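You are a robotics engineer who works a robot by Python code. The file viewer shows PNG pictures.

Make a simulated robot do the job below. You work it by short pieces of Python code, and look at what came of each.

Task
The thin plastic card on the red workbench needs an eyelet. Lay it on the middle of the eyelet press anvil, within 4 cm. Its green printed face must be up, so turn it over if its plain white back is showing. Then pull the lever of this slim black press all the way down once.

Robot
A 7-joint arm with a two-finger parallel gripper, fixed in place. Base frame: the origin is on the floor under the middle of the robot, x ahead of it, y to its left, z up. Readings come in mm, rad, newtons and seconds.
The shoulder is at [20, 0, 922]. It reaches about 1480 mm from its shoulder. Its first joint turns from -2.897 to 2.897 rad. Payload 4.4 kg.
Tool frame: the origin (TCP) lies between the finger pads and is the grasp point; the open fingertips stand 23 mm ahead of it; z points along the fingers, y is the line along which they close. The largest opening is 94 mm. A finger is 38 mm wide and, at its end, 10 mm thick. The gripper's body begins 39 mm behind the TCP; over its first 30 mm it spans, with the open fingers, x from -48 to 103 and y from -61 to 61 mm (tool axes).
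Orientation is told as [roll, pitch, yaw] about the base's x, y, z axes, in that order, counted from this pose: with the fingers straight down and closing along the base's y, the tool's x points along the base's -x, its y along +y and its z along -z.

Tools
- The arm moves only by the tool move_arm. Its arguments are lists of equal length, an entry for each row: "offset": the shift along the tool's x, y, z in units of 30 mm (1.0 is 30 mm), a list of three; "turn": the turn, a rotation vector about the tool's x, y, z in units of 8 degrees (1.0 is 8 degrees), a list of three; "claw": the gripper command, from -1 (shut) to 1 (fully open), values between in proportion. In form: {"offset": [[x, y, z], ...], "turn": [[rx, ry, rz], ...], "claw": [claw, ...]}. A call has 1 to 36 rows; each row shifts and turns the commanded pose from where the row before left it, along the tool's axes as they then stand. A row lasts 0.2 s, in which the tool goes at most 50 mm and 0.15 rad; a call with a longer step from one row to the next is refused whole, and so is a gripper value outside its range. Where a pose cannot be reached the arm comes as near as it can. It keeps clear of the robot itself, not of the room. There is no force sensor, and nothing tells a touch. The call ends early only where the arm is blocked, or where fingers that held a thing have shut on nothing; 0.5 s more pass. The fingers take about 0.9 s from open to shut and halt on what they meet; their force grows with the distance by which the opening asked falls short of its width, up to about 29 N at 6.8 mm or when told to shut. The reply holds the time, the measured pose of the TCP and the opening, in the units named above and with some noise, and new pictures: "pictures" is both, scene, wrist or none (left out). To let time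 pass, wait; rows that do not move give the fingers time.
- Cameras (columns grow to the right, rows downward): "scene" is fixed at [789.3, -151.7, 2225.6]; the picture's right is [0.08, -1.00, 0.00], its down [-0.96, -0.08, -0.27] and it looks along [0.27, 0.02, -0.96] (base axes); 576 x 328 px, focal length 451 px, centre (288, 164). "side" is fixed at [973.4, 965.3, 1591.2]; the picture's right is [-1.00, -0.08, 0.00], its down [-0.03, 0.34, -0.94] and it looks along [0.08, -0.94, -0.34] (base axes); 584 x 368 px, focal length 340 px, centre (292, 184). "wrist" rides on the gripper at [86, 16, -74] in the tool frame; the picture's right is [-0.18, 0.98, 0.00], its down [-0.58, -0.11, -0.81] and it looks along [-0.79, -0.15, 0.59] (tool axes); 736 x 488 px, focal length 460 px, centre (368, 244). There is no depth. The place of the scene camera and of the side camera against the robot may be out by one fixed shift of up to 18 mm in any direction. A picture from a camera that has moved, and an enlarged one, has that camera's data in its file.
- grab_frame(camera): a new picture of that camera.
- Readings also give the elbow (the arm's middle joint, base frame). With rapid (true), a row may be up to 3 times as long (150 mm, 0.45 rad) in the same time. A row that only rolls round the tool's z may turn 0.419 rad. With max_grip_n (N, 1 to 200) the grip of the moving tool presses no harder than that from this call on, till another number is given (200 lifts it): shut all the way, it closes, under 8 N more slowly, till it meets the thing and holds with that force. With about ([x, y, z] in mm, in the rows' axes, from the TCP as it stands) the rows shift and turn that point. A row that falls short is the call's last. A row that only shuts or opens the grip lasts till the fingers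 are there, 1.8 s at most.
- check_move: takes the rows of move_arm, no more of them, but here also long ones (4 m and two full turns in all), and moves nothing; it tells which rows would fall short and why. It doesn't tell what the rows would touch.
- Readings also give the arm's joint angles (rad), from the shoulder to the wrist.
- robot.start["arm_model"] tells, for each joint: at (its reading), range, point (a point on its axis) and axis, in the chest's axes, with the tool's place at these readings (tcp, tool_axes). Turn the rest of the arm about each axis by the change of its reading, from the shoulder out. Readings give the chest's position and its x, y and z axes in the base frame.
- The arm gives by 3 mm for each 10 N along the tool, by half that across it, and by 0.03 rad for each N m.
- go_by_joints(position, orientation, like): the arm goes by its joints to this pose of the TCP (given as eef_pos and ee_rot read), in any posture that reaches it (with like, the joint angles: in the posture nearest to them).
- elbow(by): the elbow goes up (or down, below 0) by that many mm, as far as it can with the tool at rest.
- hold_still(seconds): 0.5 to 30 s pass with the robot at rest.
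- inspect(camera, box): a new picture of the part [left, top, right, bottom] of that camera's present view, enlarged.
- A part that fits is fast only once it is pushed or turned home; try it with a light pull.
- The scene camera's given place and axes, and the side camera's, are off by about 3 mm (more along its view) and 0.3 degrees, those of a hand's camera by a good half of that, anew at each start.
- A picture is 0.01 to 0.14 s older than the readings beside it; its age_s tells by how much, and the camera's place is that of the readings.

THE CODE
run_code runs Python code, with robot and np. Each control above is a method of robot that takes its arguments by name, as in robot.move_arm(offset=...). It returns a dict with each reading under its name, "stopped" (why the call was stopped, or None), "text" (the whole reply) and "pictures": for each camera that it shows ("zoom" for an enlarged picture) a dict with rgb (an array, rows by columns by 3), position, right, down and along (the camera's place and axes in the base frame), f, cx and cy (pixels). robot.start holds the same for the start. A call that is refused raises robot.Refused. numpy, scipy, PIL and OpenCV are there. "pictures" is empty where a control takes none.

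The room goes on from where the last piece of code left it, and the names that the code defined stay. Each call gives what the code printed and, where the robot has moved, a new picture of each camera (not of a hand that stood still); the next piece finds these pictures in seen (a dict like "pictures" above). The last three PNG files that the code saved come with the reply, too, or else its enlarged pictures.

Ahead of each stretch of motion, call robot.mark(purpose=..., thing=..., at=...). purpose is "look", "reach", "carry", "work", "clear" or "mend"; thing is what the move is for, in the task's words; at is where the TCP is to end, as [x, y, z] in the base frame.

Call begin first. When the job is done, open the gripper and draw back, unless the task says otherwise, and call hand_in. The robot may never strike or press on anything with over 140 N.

Request:
begin()

```text
The code runs in /workdir/runs/start0.
time: 0.0
eef_pos: [704.4, 308.4, 1528.7]
ee_rot: [0.0, 0.001, 0.0]
opening: 94.1
joint angles: [-0.424, 0.208, -0.155, 1.407, 0.0, 1.682, 0.424]
elbow: [143.0, 58.4, 1587.4]
chest position: [-0.4, 1.0, 922.5]
chest axes: [[1.0, 0.0, 0.0], [0.0, 1.0, 0.0], [0.0, 0.0, 1.0]]
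at 0 s; pictures: scene, wrist, side
```

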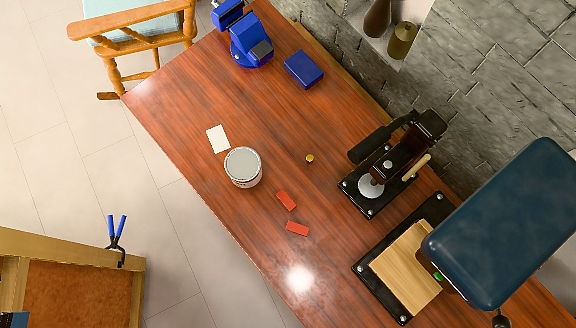

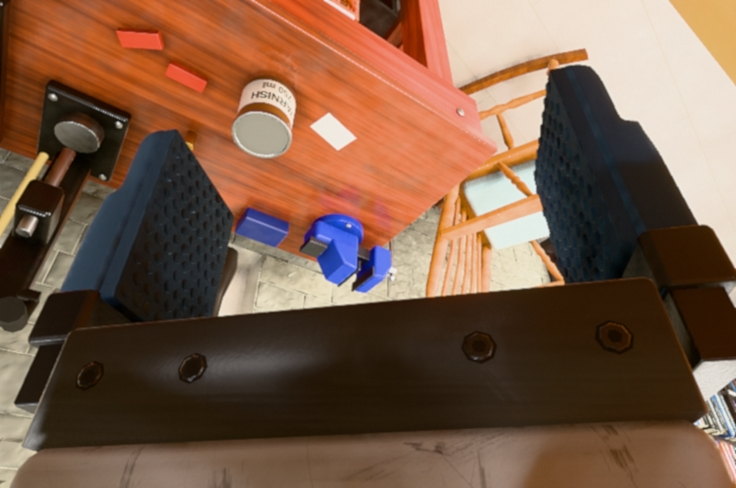

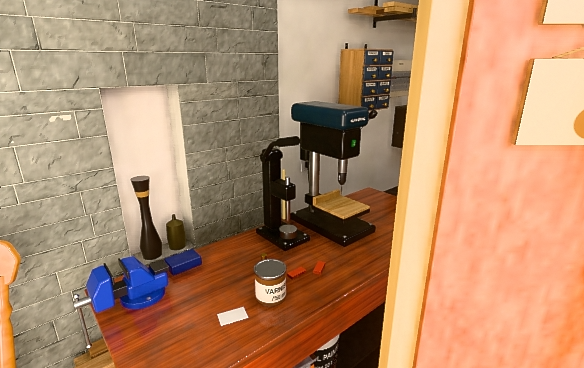

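```python
print(robot.start.keys())
print(robot.start['text'])
print(robot.start['arm_model'])
for k,v in robot.start['pictures'].items():
    print(k,{a:b for a,b in v.items() if a!='rgb'})
r1=robot.inspect(camera='scene',box=[320,90,470,230])
r2=robot.inspect(camera='side',box=[235,125,335,260])
r3=robot.inspect(camera='scene',box=[160,100,280,200])
print(r1['text'])
```

```text
dict_keys(['stopped', 'text', 'time', 'eef_pos', 'ee_rot', 'opening', 'joint angles', 'elbow', 'chest position', 'chest axes', 'pictures', 'arm_model'])
time: 0.0
eef_pos: [704.4, 308.4, 1528.7]
ee_rot: [0.0, 0.001, 0.0]
opening: 94.1
joint angles: [-0.424, 0.208, -0.155, 1.407, 0.0, 1.682, 0.424]
elbow: [143.0, 58.4, 1587.4]
chest position: [-0.4, 1.0, 922.5]
chest axes: [[1.0, 0.0, 0.0], [0.0, 1.0, 0.0], [0.0, 0.0, 1.0]]
{'at': [-0.42342, 0.20769, -0.15533, 1.40604, 0.0, 1.6832, 0.42342], 'range': [[-2.86234, 2.86234], [-1.46608, 2.05949], [-0.45379, 1.65806], [0.03491, 2.56563], [-2.86234, 2.86234], [-2.00713, 2.00713], [-3.00197, 3.00197]], 'point': [[20.0, 0.0, -221.9], [20.0, 0.0, 0.0], [83.5, 28.6, 330.7], [144.2, 56.0, 665.7], [320.1, 135.3, 736.8], [704.4, 308.5, 784.4], [704.4, 308.5, 714.4]], 'axis': [[0.0, 0.0, -1.0], [-0.4109, 0.9117, 0.0], [-0.4109, 0.9117, 0.0], [-0.4109, 0.9117, 0.0], [0.9059, 0.4084, 0.1122], [-0.4109, 0.9117, -0.0001], [0.0, -0.0001, -1.0]], 'slides': [False, False, False, False, False, False, False], 'tcp': [704.4, 308.5, 607.4], 'tool_axes': [[-1.0, 0.0, 0.0], [0.0, 1.0, -0.0001], [0.0, -0.0001, -1.0]]}
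scene {'position': array([ 789.3, -151.7, 2225.6]), 'right': array([ 0.0802, -0.9968,  0.    ]), 'down': array([-0.9601, -0.0772, -0.2688]), 'along': array([ 0.2679,  0.0216, -0.9632]), 'f': 450.6, 'cx': 288.0, 'cy': 164.0, 'age_s': 0.083}
wrist {'position': array([ 617.3,  324.8, 1603.2]), 'right': array([ 1.843e-01,  9.829e-01, -6.000e-04]), 'down': array([ 0.5828, -0.1088,  0.8053]), 'along': array([ 0.7915, -0.1487, -0.5928]), 'f': 459.9, 'cx': 368.0, 'cy': 244.0, 'age_s': 0.073}
side {'position': array([ 973.4,  965.3, 1591.2]), 'right': array([-0.9964, -0.0845,  0.    ]), 'down': array([-0.029 ,  0.3423, -0.9391]), 'along': array([ 0.0793, -0.9358, -0.3436]), 'f': 340.5, 'cx': 292.0, 'cy': 184.0, 'age_s': 0.065}
2.34 times; it has an f, cx and cy of its own
at 0 s; pictures: 002_zoom.png, 003_zoom.png, 004_zoom.png
```

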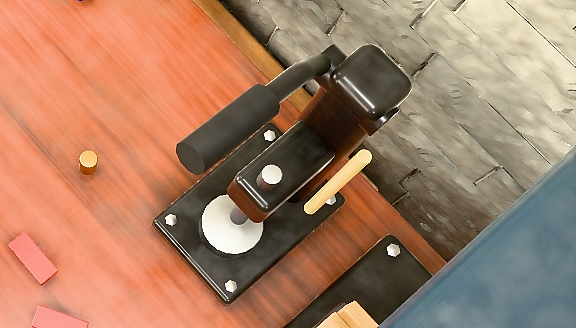

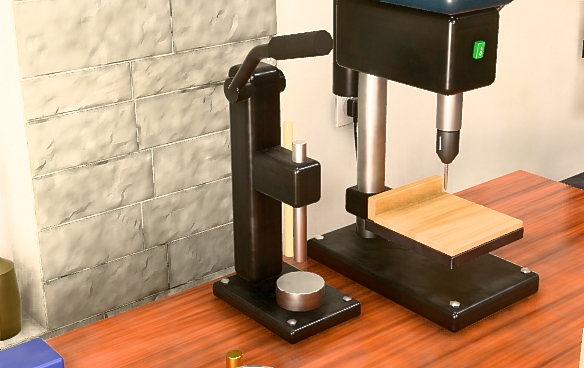

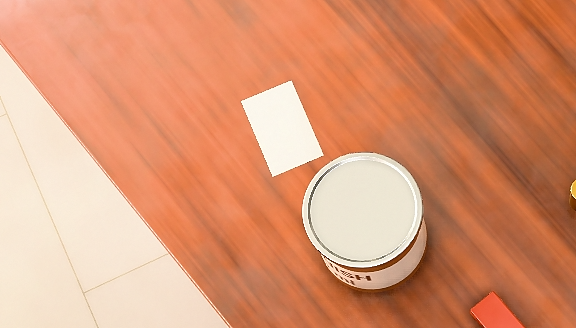

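```python
import numpy as np, cv2
from PIL import Image
from scipy.spatial.transform import Rotation as Rot
np.set_printoptions(precision=3,suppress=True,linewidth=160)
def ray(p,u,v):
    d=np.array(p['along'])+np.array(p['right'])*(u-p['cx'])/p['f']+np.array(p['down'])*(v-p['cy'])/p['f']
    return np.array(p['position'],float),d/np.linalg.norm(d)
def proj(p,X):
    d=np.array(X,float)-p['position']
    z=d@p['along']
    return np.array([p['cx']+p['f']*(d@p['right'])/z,p['cy']+p['f']*(d@p['down'])/z]).T
def onz(p,u,v,z):
    o,d=ray(p,u,v); return o+d*(z-o[2])/d[2]
def tri(*obs):
    A=np.zeros((3,3));b=np.zeros(3);R=[]
    for p,u,v in obs:
        o,d=ray(p,u,v);M=np.eye(3)-np.outer(d,d);A+=M;b+=M@o;R.append((o,M))
    X=np.linalg.solve(A,b)
    return X,[round(float(np.linalg.norm(M@(X-o))),1) for o,M in R]
def zoom(cam,box,name=None,s=2):
    r=robot.inspect(camera=cam,box=box); p=r['pictures']['zoom']
    if name:
        im=Image.fromarray(p['rgb']); im.resize((im.width*s,im.height*s),Image.LANCZOS).save(name)
    return p
S0=robot.start['pictures']
zc_s=zoom('scene',[170,111,266,166],'a.png')
zc_d=zoom('side',[185,286,282,347],'b.png')
zc_w=zoom('wrist',[272,90,395,172],'c.png')
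for p in (zc_s,zc_d,zc_w): print({a:b for a,b in p.items() if a!='rgb'},p['rgb'].shape)
```

```text
{'position': array([ 789.3, -151.7, 2225.6]), 'right': array([ 0.08 , -0.997,  0.   ]), 'down': array([-0.96 , -0.077, -0.269]), 'along': array([ 0.268,  0.022, -0.963]), 'f': 2687.1, 'cx': 705.5, 'cy': 316.1, 'age_s': 0.083} (328, 576, 3)
{'position': array([ 973.4,  965.3, 1591.2]), 'right': array([-0.996, -0.085,  0.   ]), 'down': array([-0.029,  0.342, -0.939]), 'along': array([ 0.079, -0.936, -0.344]), 'f': 2050.2, 'cx': 644.2, 'cy': -613.7, 'age_s': 0.065} (368, 584, 3)
{'position': array([ 617.3,  324.8, 1603.2]), 'right': array([ 0.184,  0.983, -0.001]), 'down': array([ 0.583, -0.109,  0.805]), 'along': array([ 0.791, -0.149, -0.593]), 'f': 2737.2, 'cx': 573.3, 'cy': 916.5, 'age_s': 0.073} (488, 736, 3)
at 0 s; pictures: a.png, b.png, c.png
```

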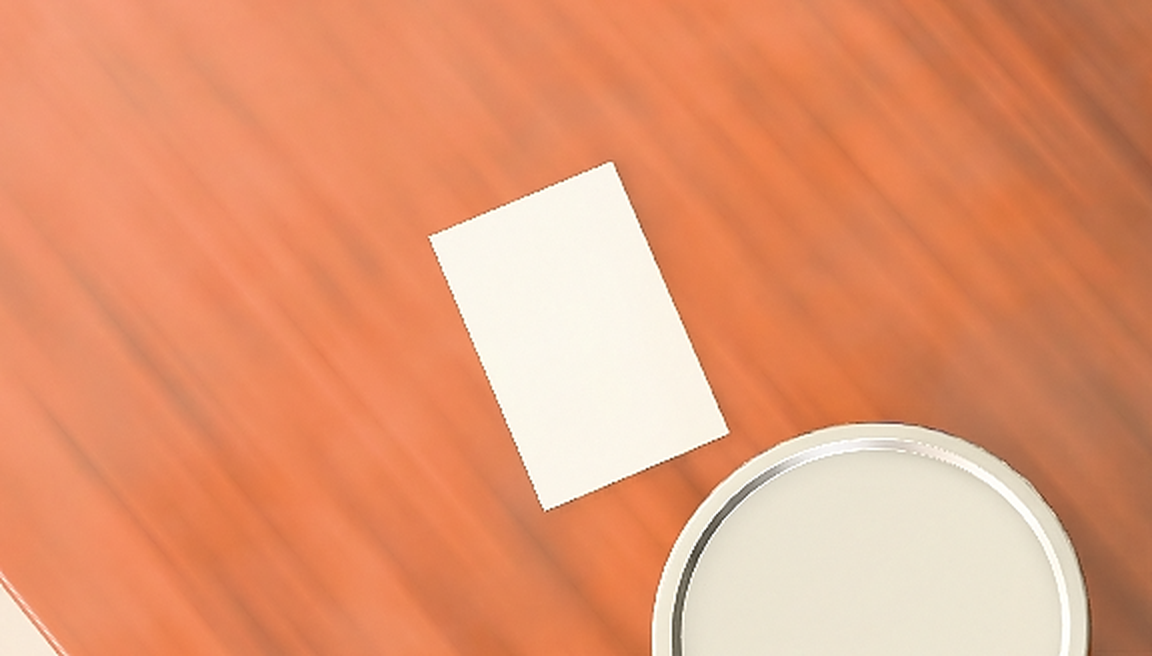

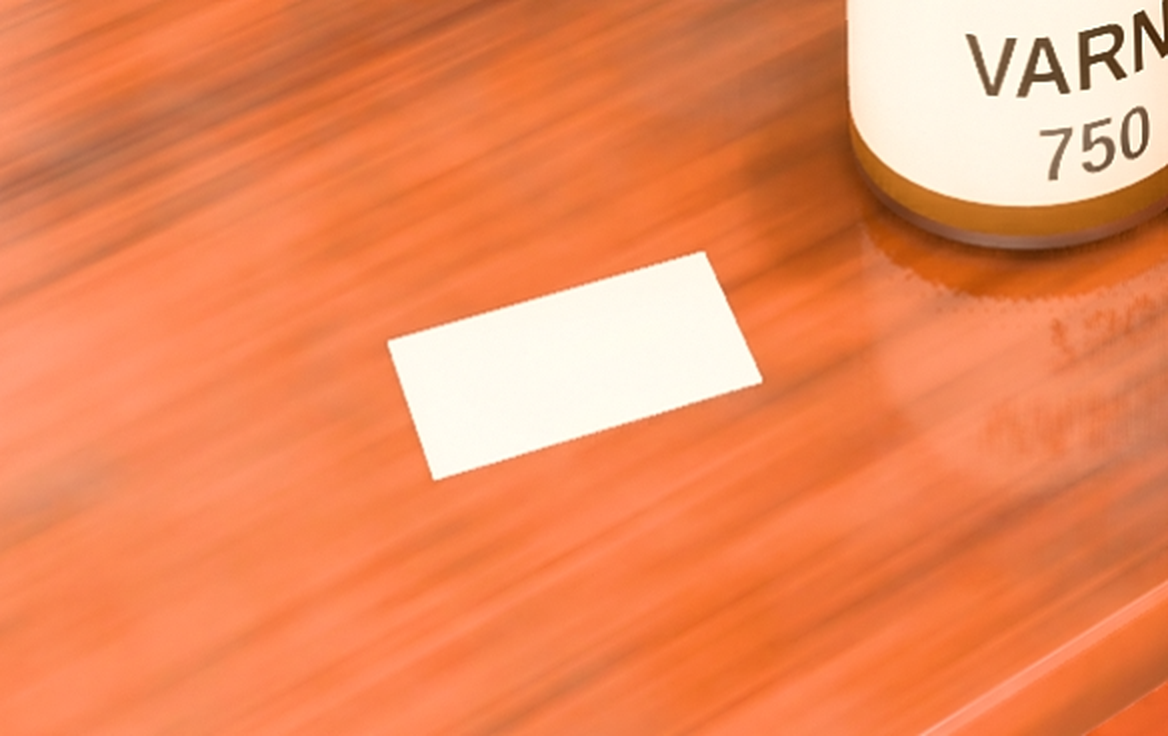

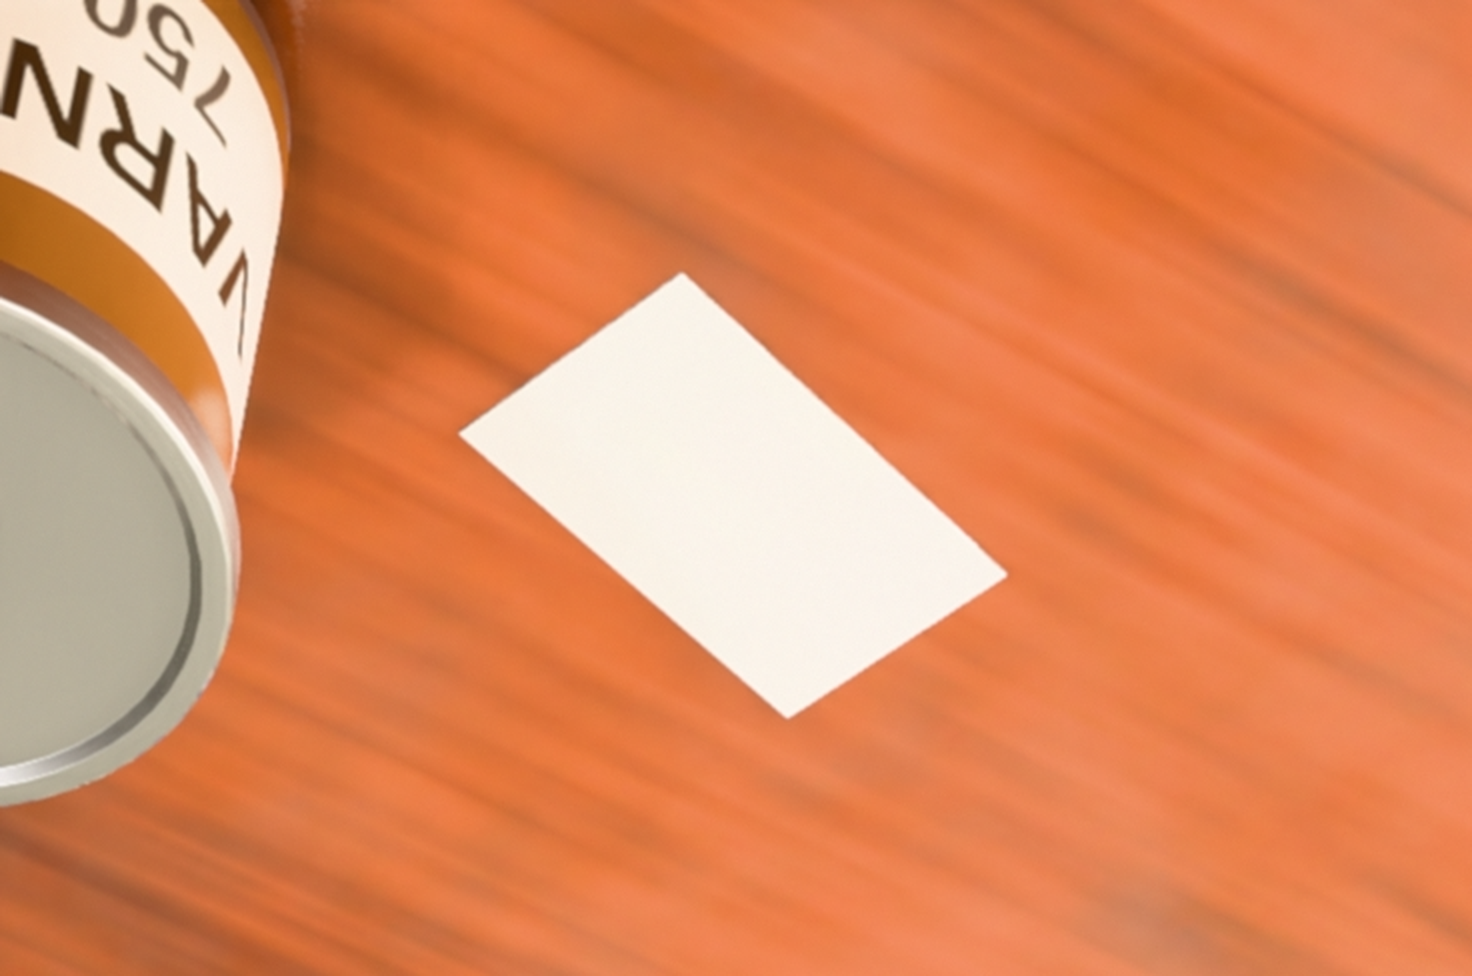

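```python
cs=np.array([(429,237),(612,161),(729,433),(544,511)])/2
cd=np.array([(434,480),(388,342),(705,251),(762,381)])/2
cw=np.array([(1007,574),(787,718),(459,433),(682,272)])/2
for nm,f in (('sd',lambda i:[(zc_s,*cs[i]),(zc_d,*cd[i])]),('sw',lambda i:[(zc_s,*cs[i]),(zc_w,*cw[i])]),('dw',lambda i:[(zc_w,*cw[i]),(zc_d,*cd[i])]),('all',lambda i:[(zc_s,*cs[i]),(zc_d,*cd[i]),(zc_w,*cw[i])])):
    P=[]
    for i in range(4):
        X,e=tri(*f(i));P.append(X);print(nm,X,e)
    P=np.array(P);print([np.linalg.norm(P[i]-P[(i+1)%4]).round(1) for i in range(4)])
zp_s=zoom('scene',[328,165,424,220],'a.png')
zp_d=zoom('side',[235,193,332,254],'b.png')
zp_w=zoom('wrist',[10,70,170,180],'c.png')
```

```text
sd [1263.975  158.05   828.106] [4.8, 4.8]
sd [1290.032  110.398  828.282] [4.8, 4.8]
sd [1213.904   69.254  828.897] [4.9, 4.9]
sd [1188.093  116.877  828.596] [4.7, 4.7]
[np.float64(54.3), np.float64(86.5), np.float64(54.2), np.float64(86.3)]
sw [1281.156  168.363  805.478] [6.1, 6.1]
sw [1307.673  119.747  806.037] [6.1, 6.1]
sw [1230.719   77.386  805.351] [5.8, 5.8]
sw [1204.345  126.007  804.4  ] [5.7, 5.7]
[np.float64(55.4), np.float64(87.8), np.float64(55.3), np.float64(87.7)]
dw [1251.494  180.262  847.545] [0.1, 0.1]
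dw [1276.812  134.028  847.843] [0.1, 0.1]
dw [1202.686   93.847  848.36 ] [0.1, 0.1]
dw [1177.669  139.932  847.748] [0.3, 0.3]
[np.float64(52.7), np.float64(84.3), np.float64(52.4), np.float64(84.1)]
all [1263.921  166.039  830.664] [9.1, 7.0, 11.2]
all [1290.156  118.455  830.526] [9.0, 7.2, 11.3]
all [1214.56    77.242  830.619] [9.0, 7.4, 11.2]
all [1188.555  124.819  830.553] [9.0, 7.0, 11.1]
[np.float64(54.3), np.float64(86.1), np.float64(54.2), np.float64(85.9)]
at 0 s; pictures: a.png, b.png, c.png
```

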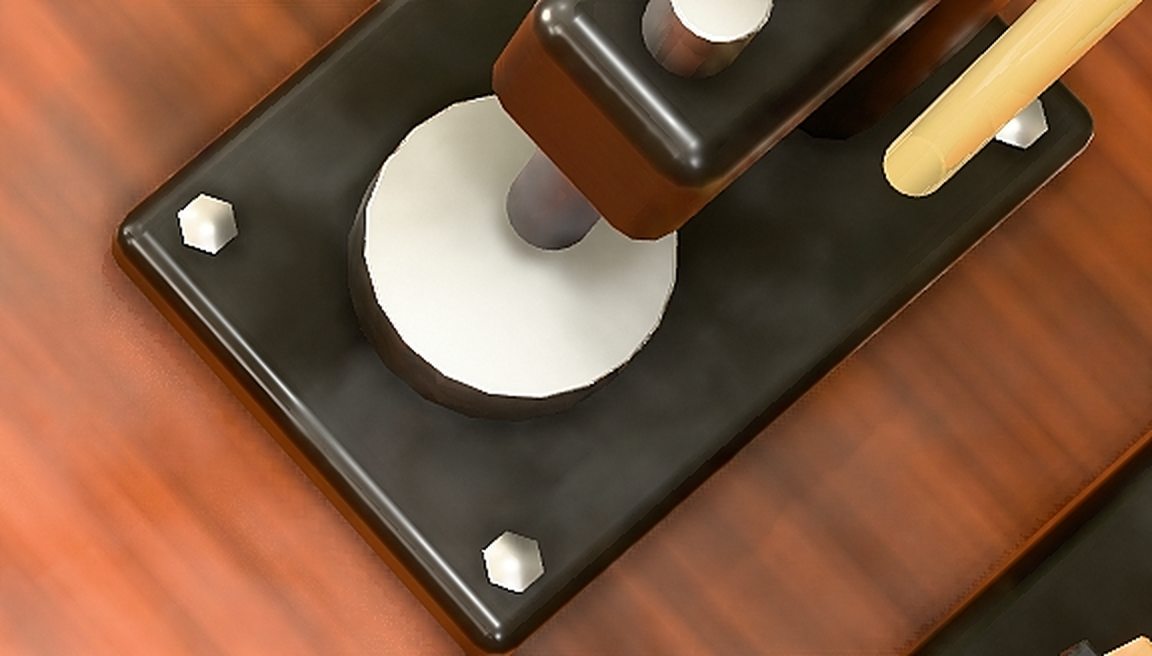

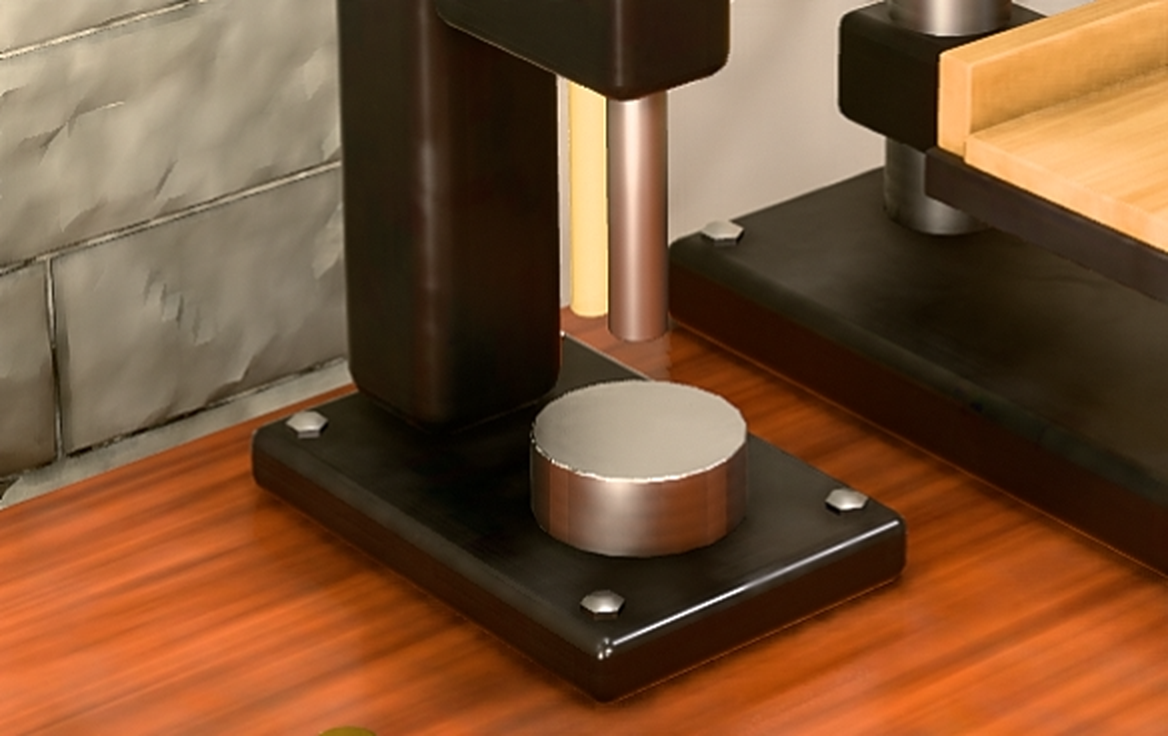

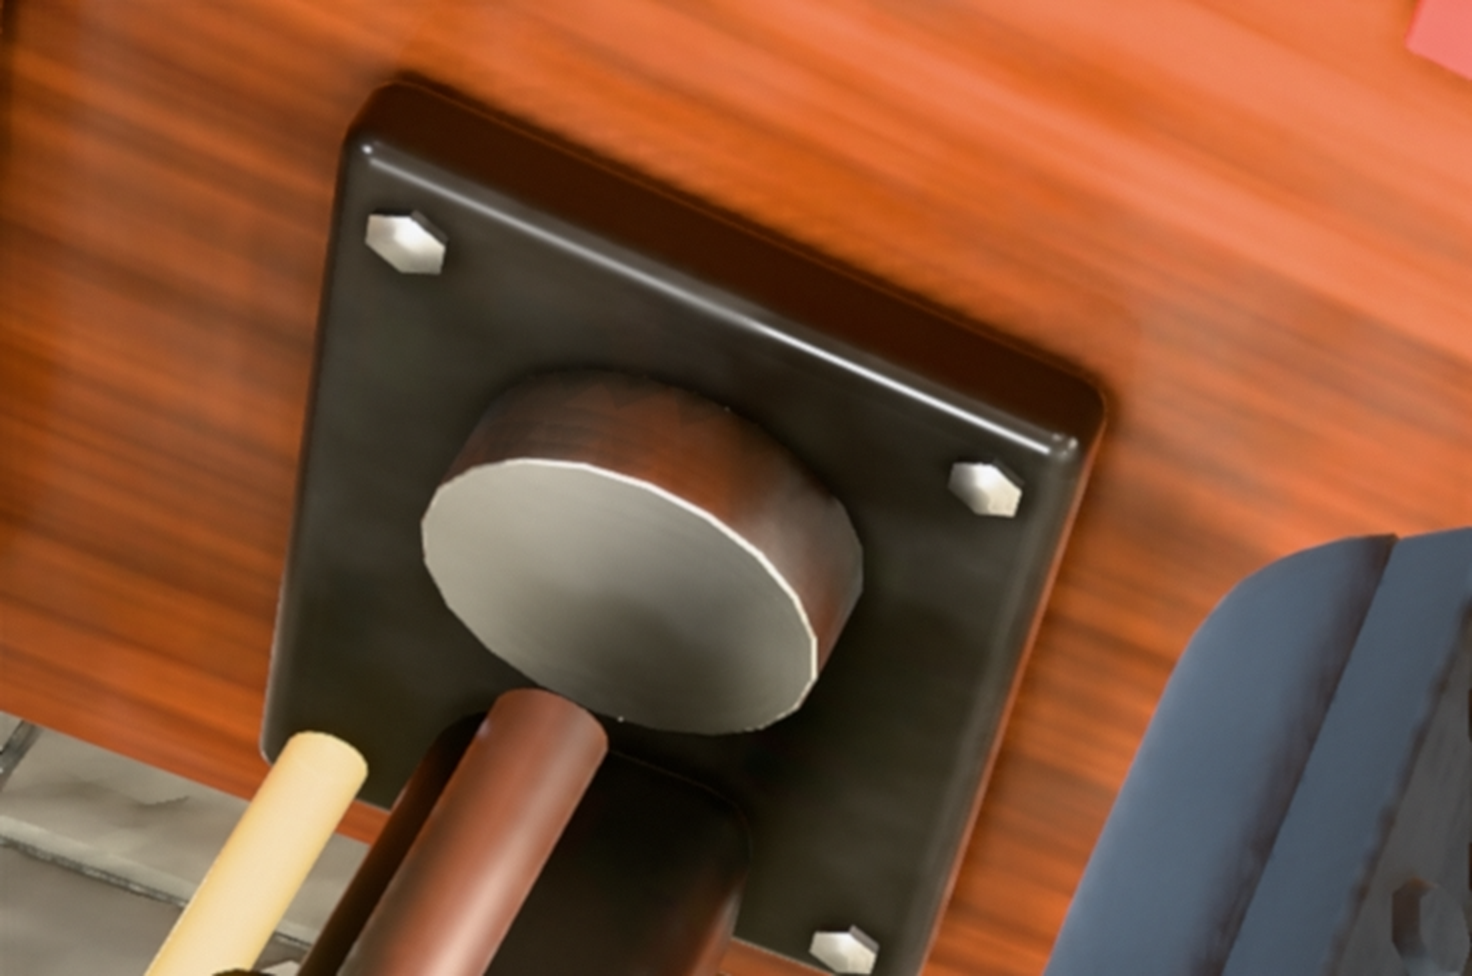

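```python
zk_s=zoom('scene',[85,68,181,123],'a.png')
zk_d=zoom('side',[200,250,400,368],'b.png')
zk_w=zoom('wrist',[300,0,560,190],'c.png')
```

```text
at 0 s; pictures: a.png, b.png, c.png
```

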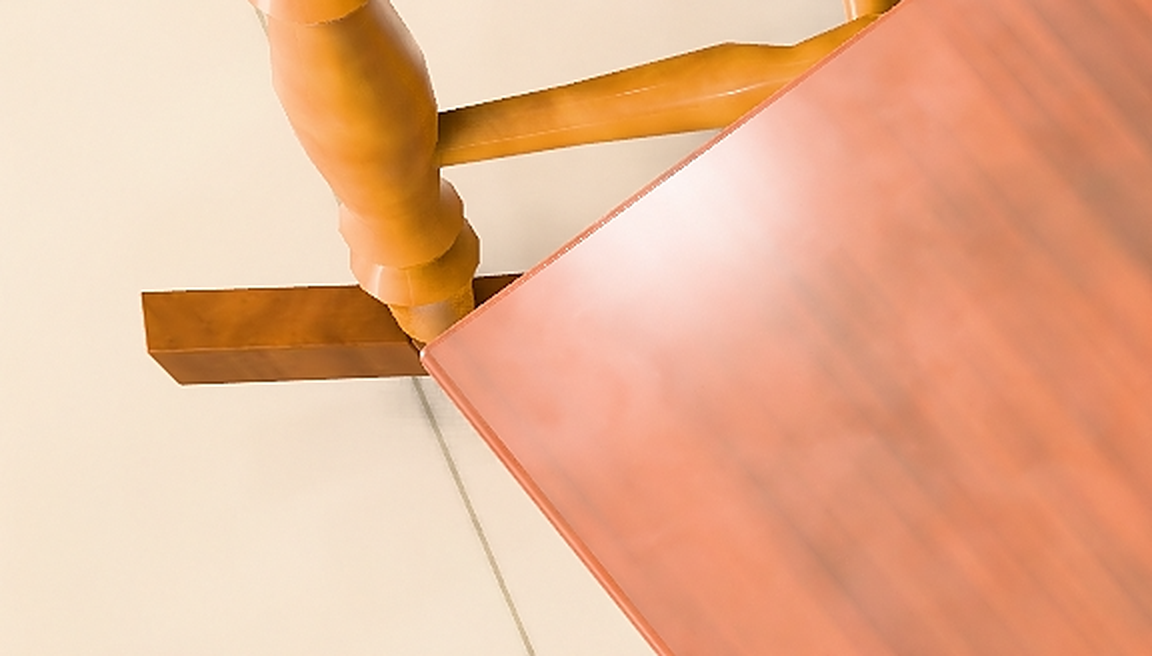

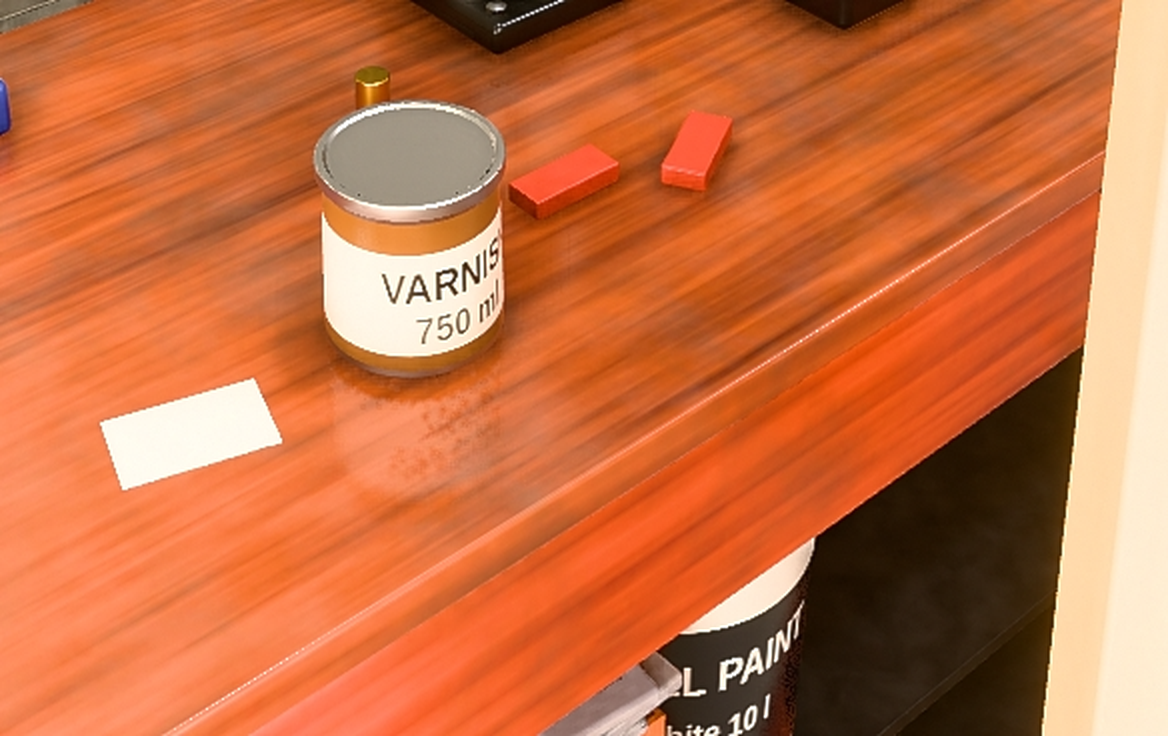

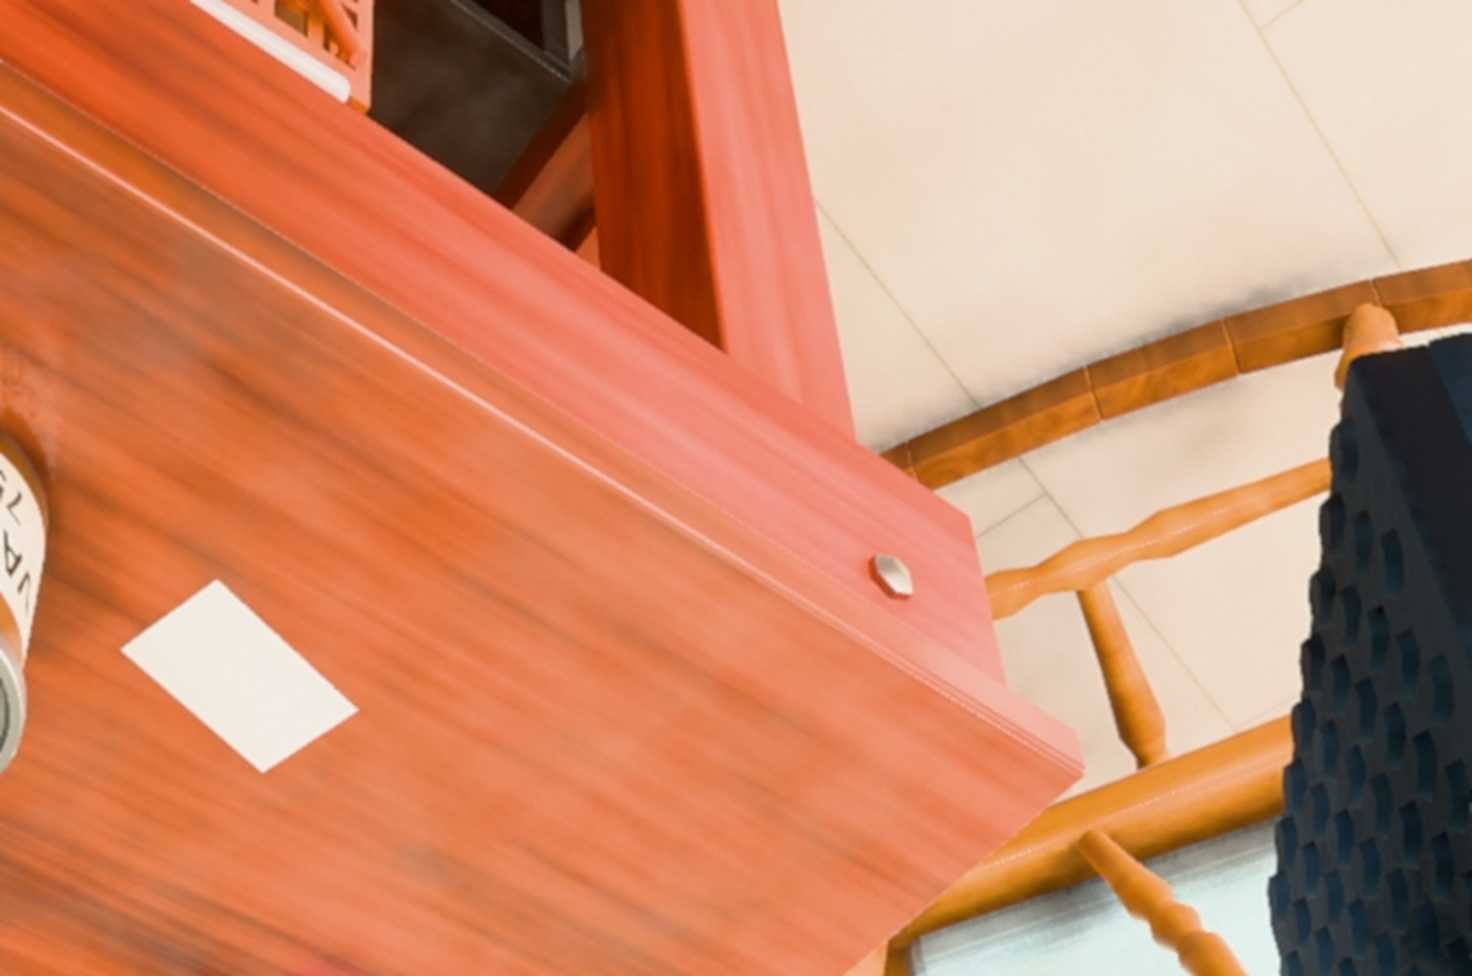

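```python
zl_s=zoom('scene',[338,103,458,171],'a.png')
zl_d=zoom('side',[235,125,332,186],'b.png')
zl_w=zoom('wrist',[0,180,240,340],'c.png')
```

```text
at 0 s; pictures: a.png, b.png, c.png
```

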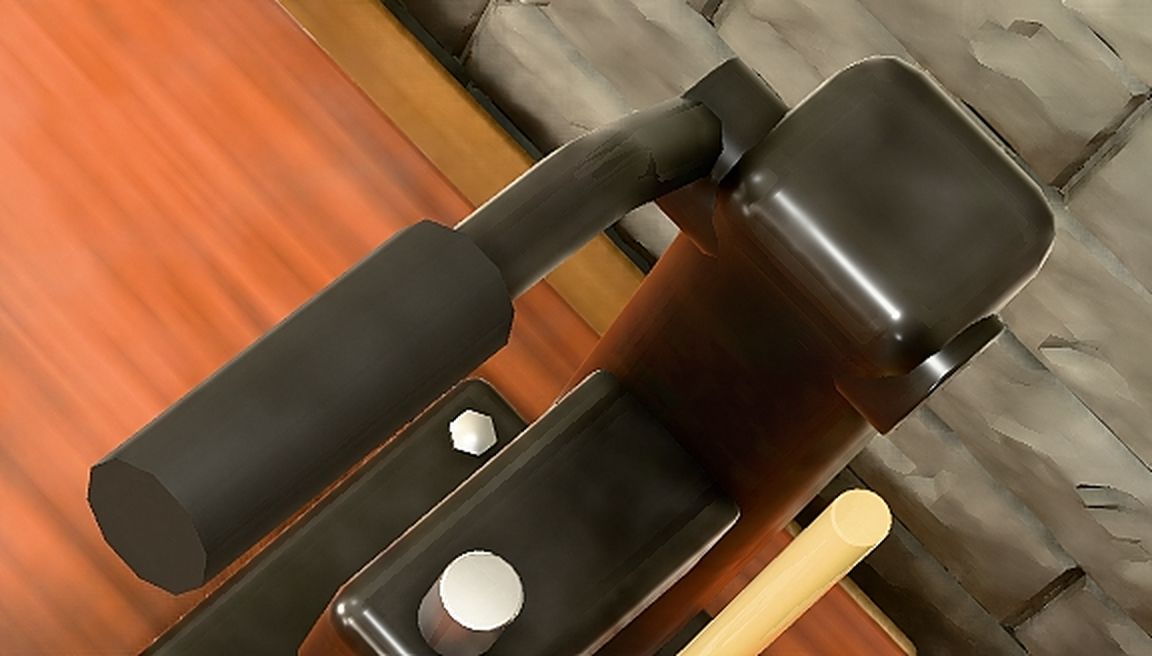

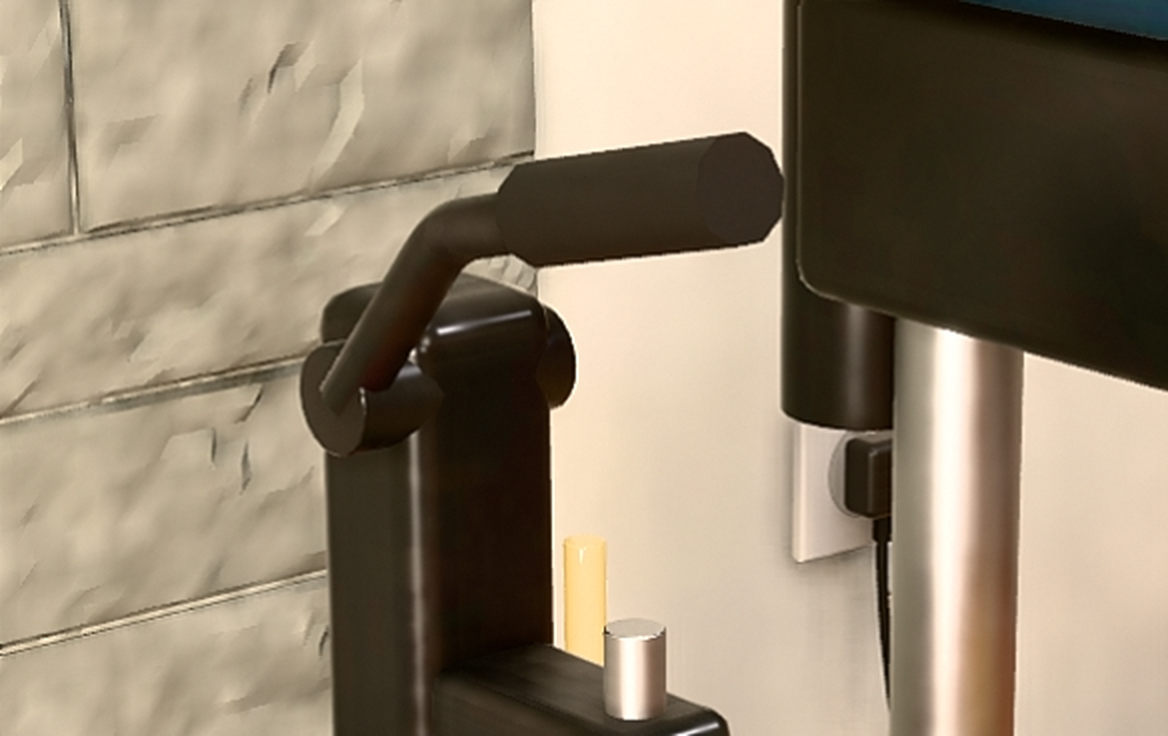

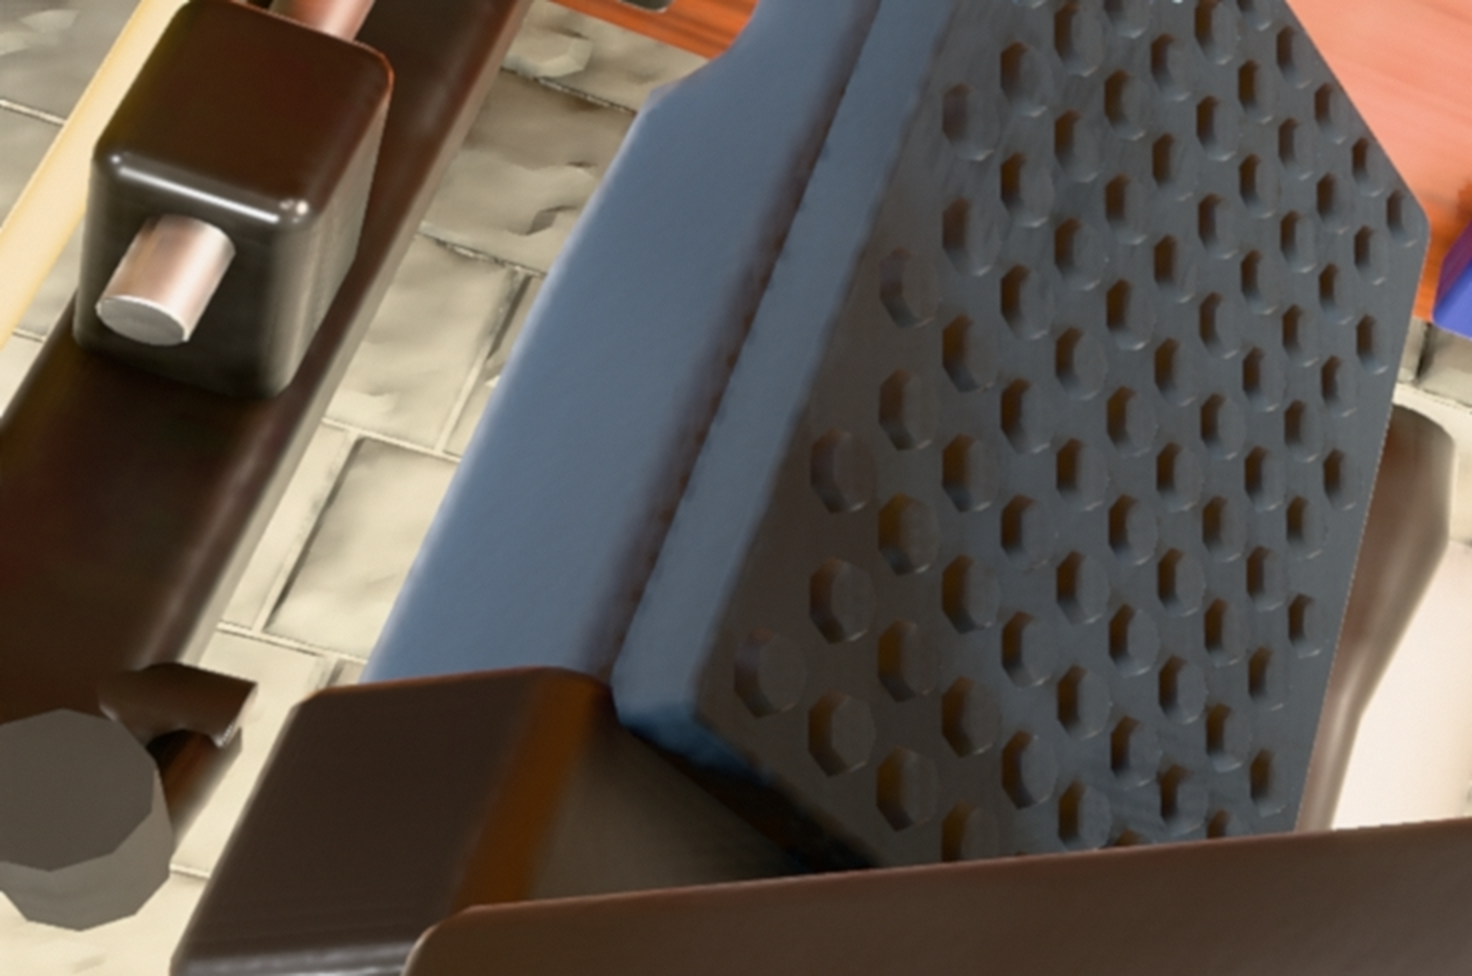

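```python
zr_s=zoom('scene',[200,140,376,240],'a.png')
zr_d=zoom('side',[240,245,340,308],'b.png')
zr_w=zoom('wrist',[100,20,310,160],'c.png')
```

```text
at 0 s; pictures: a.png, b.png, c.png
```

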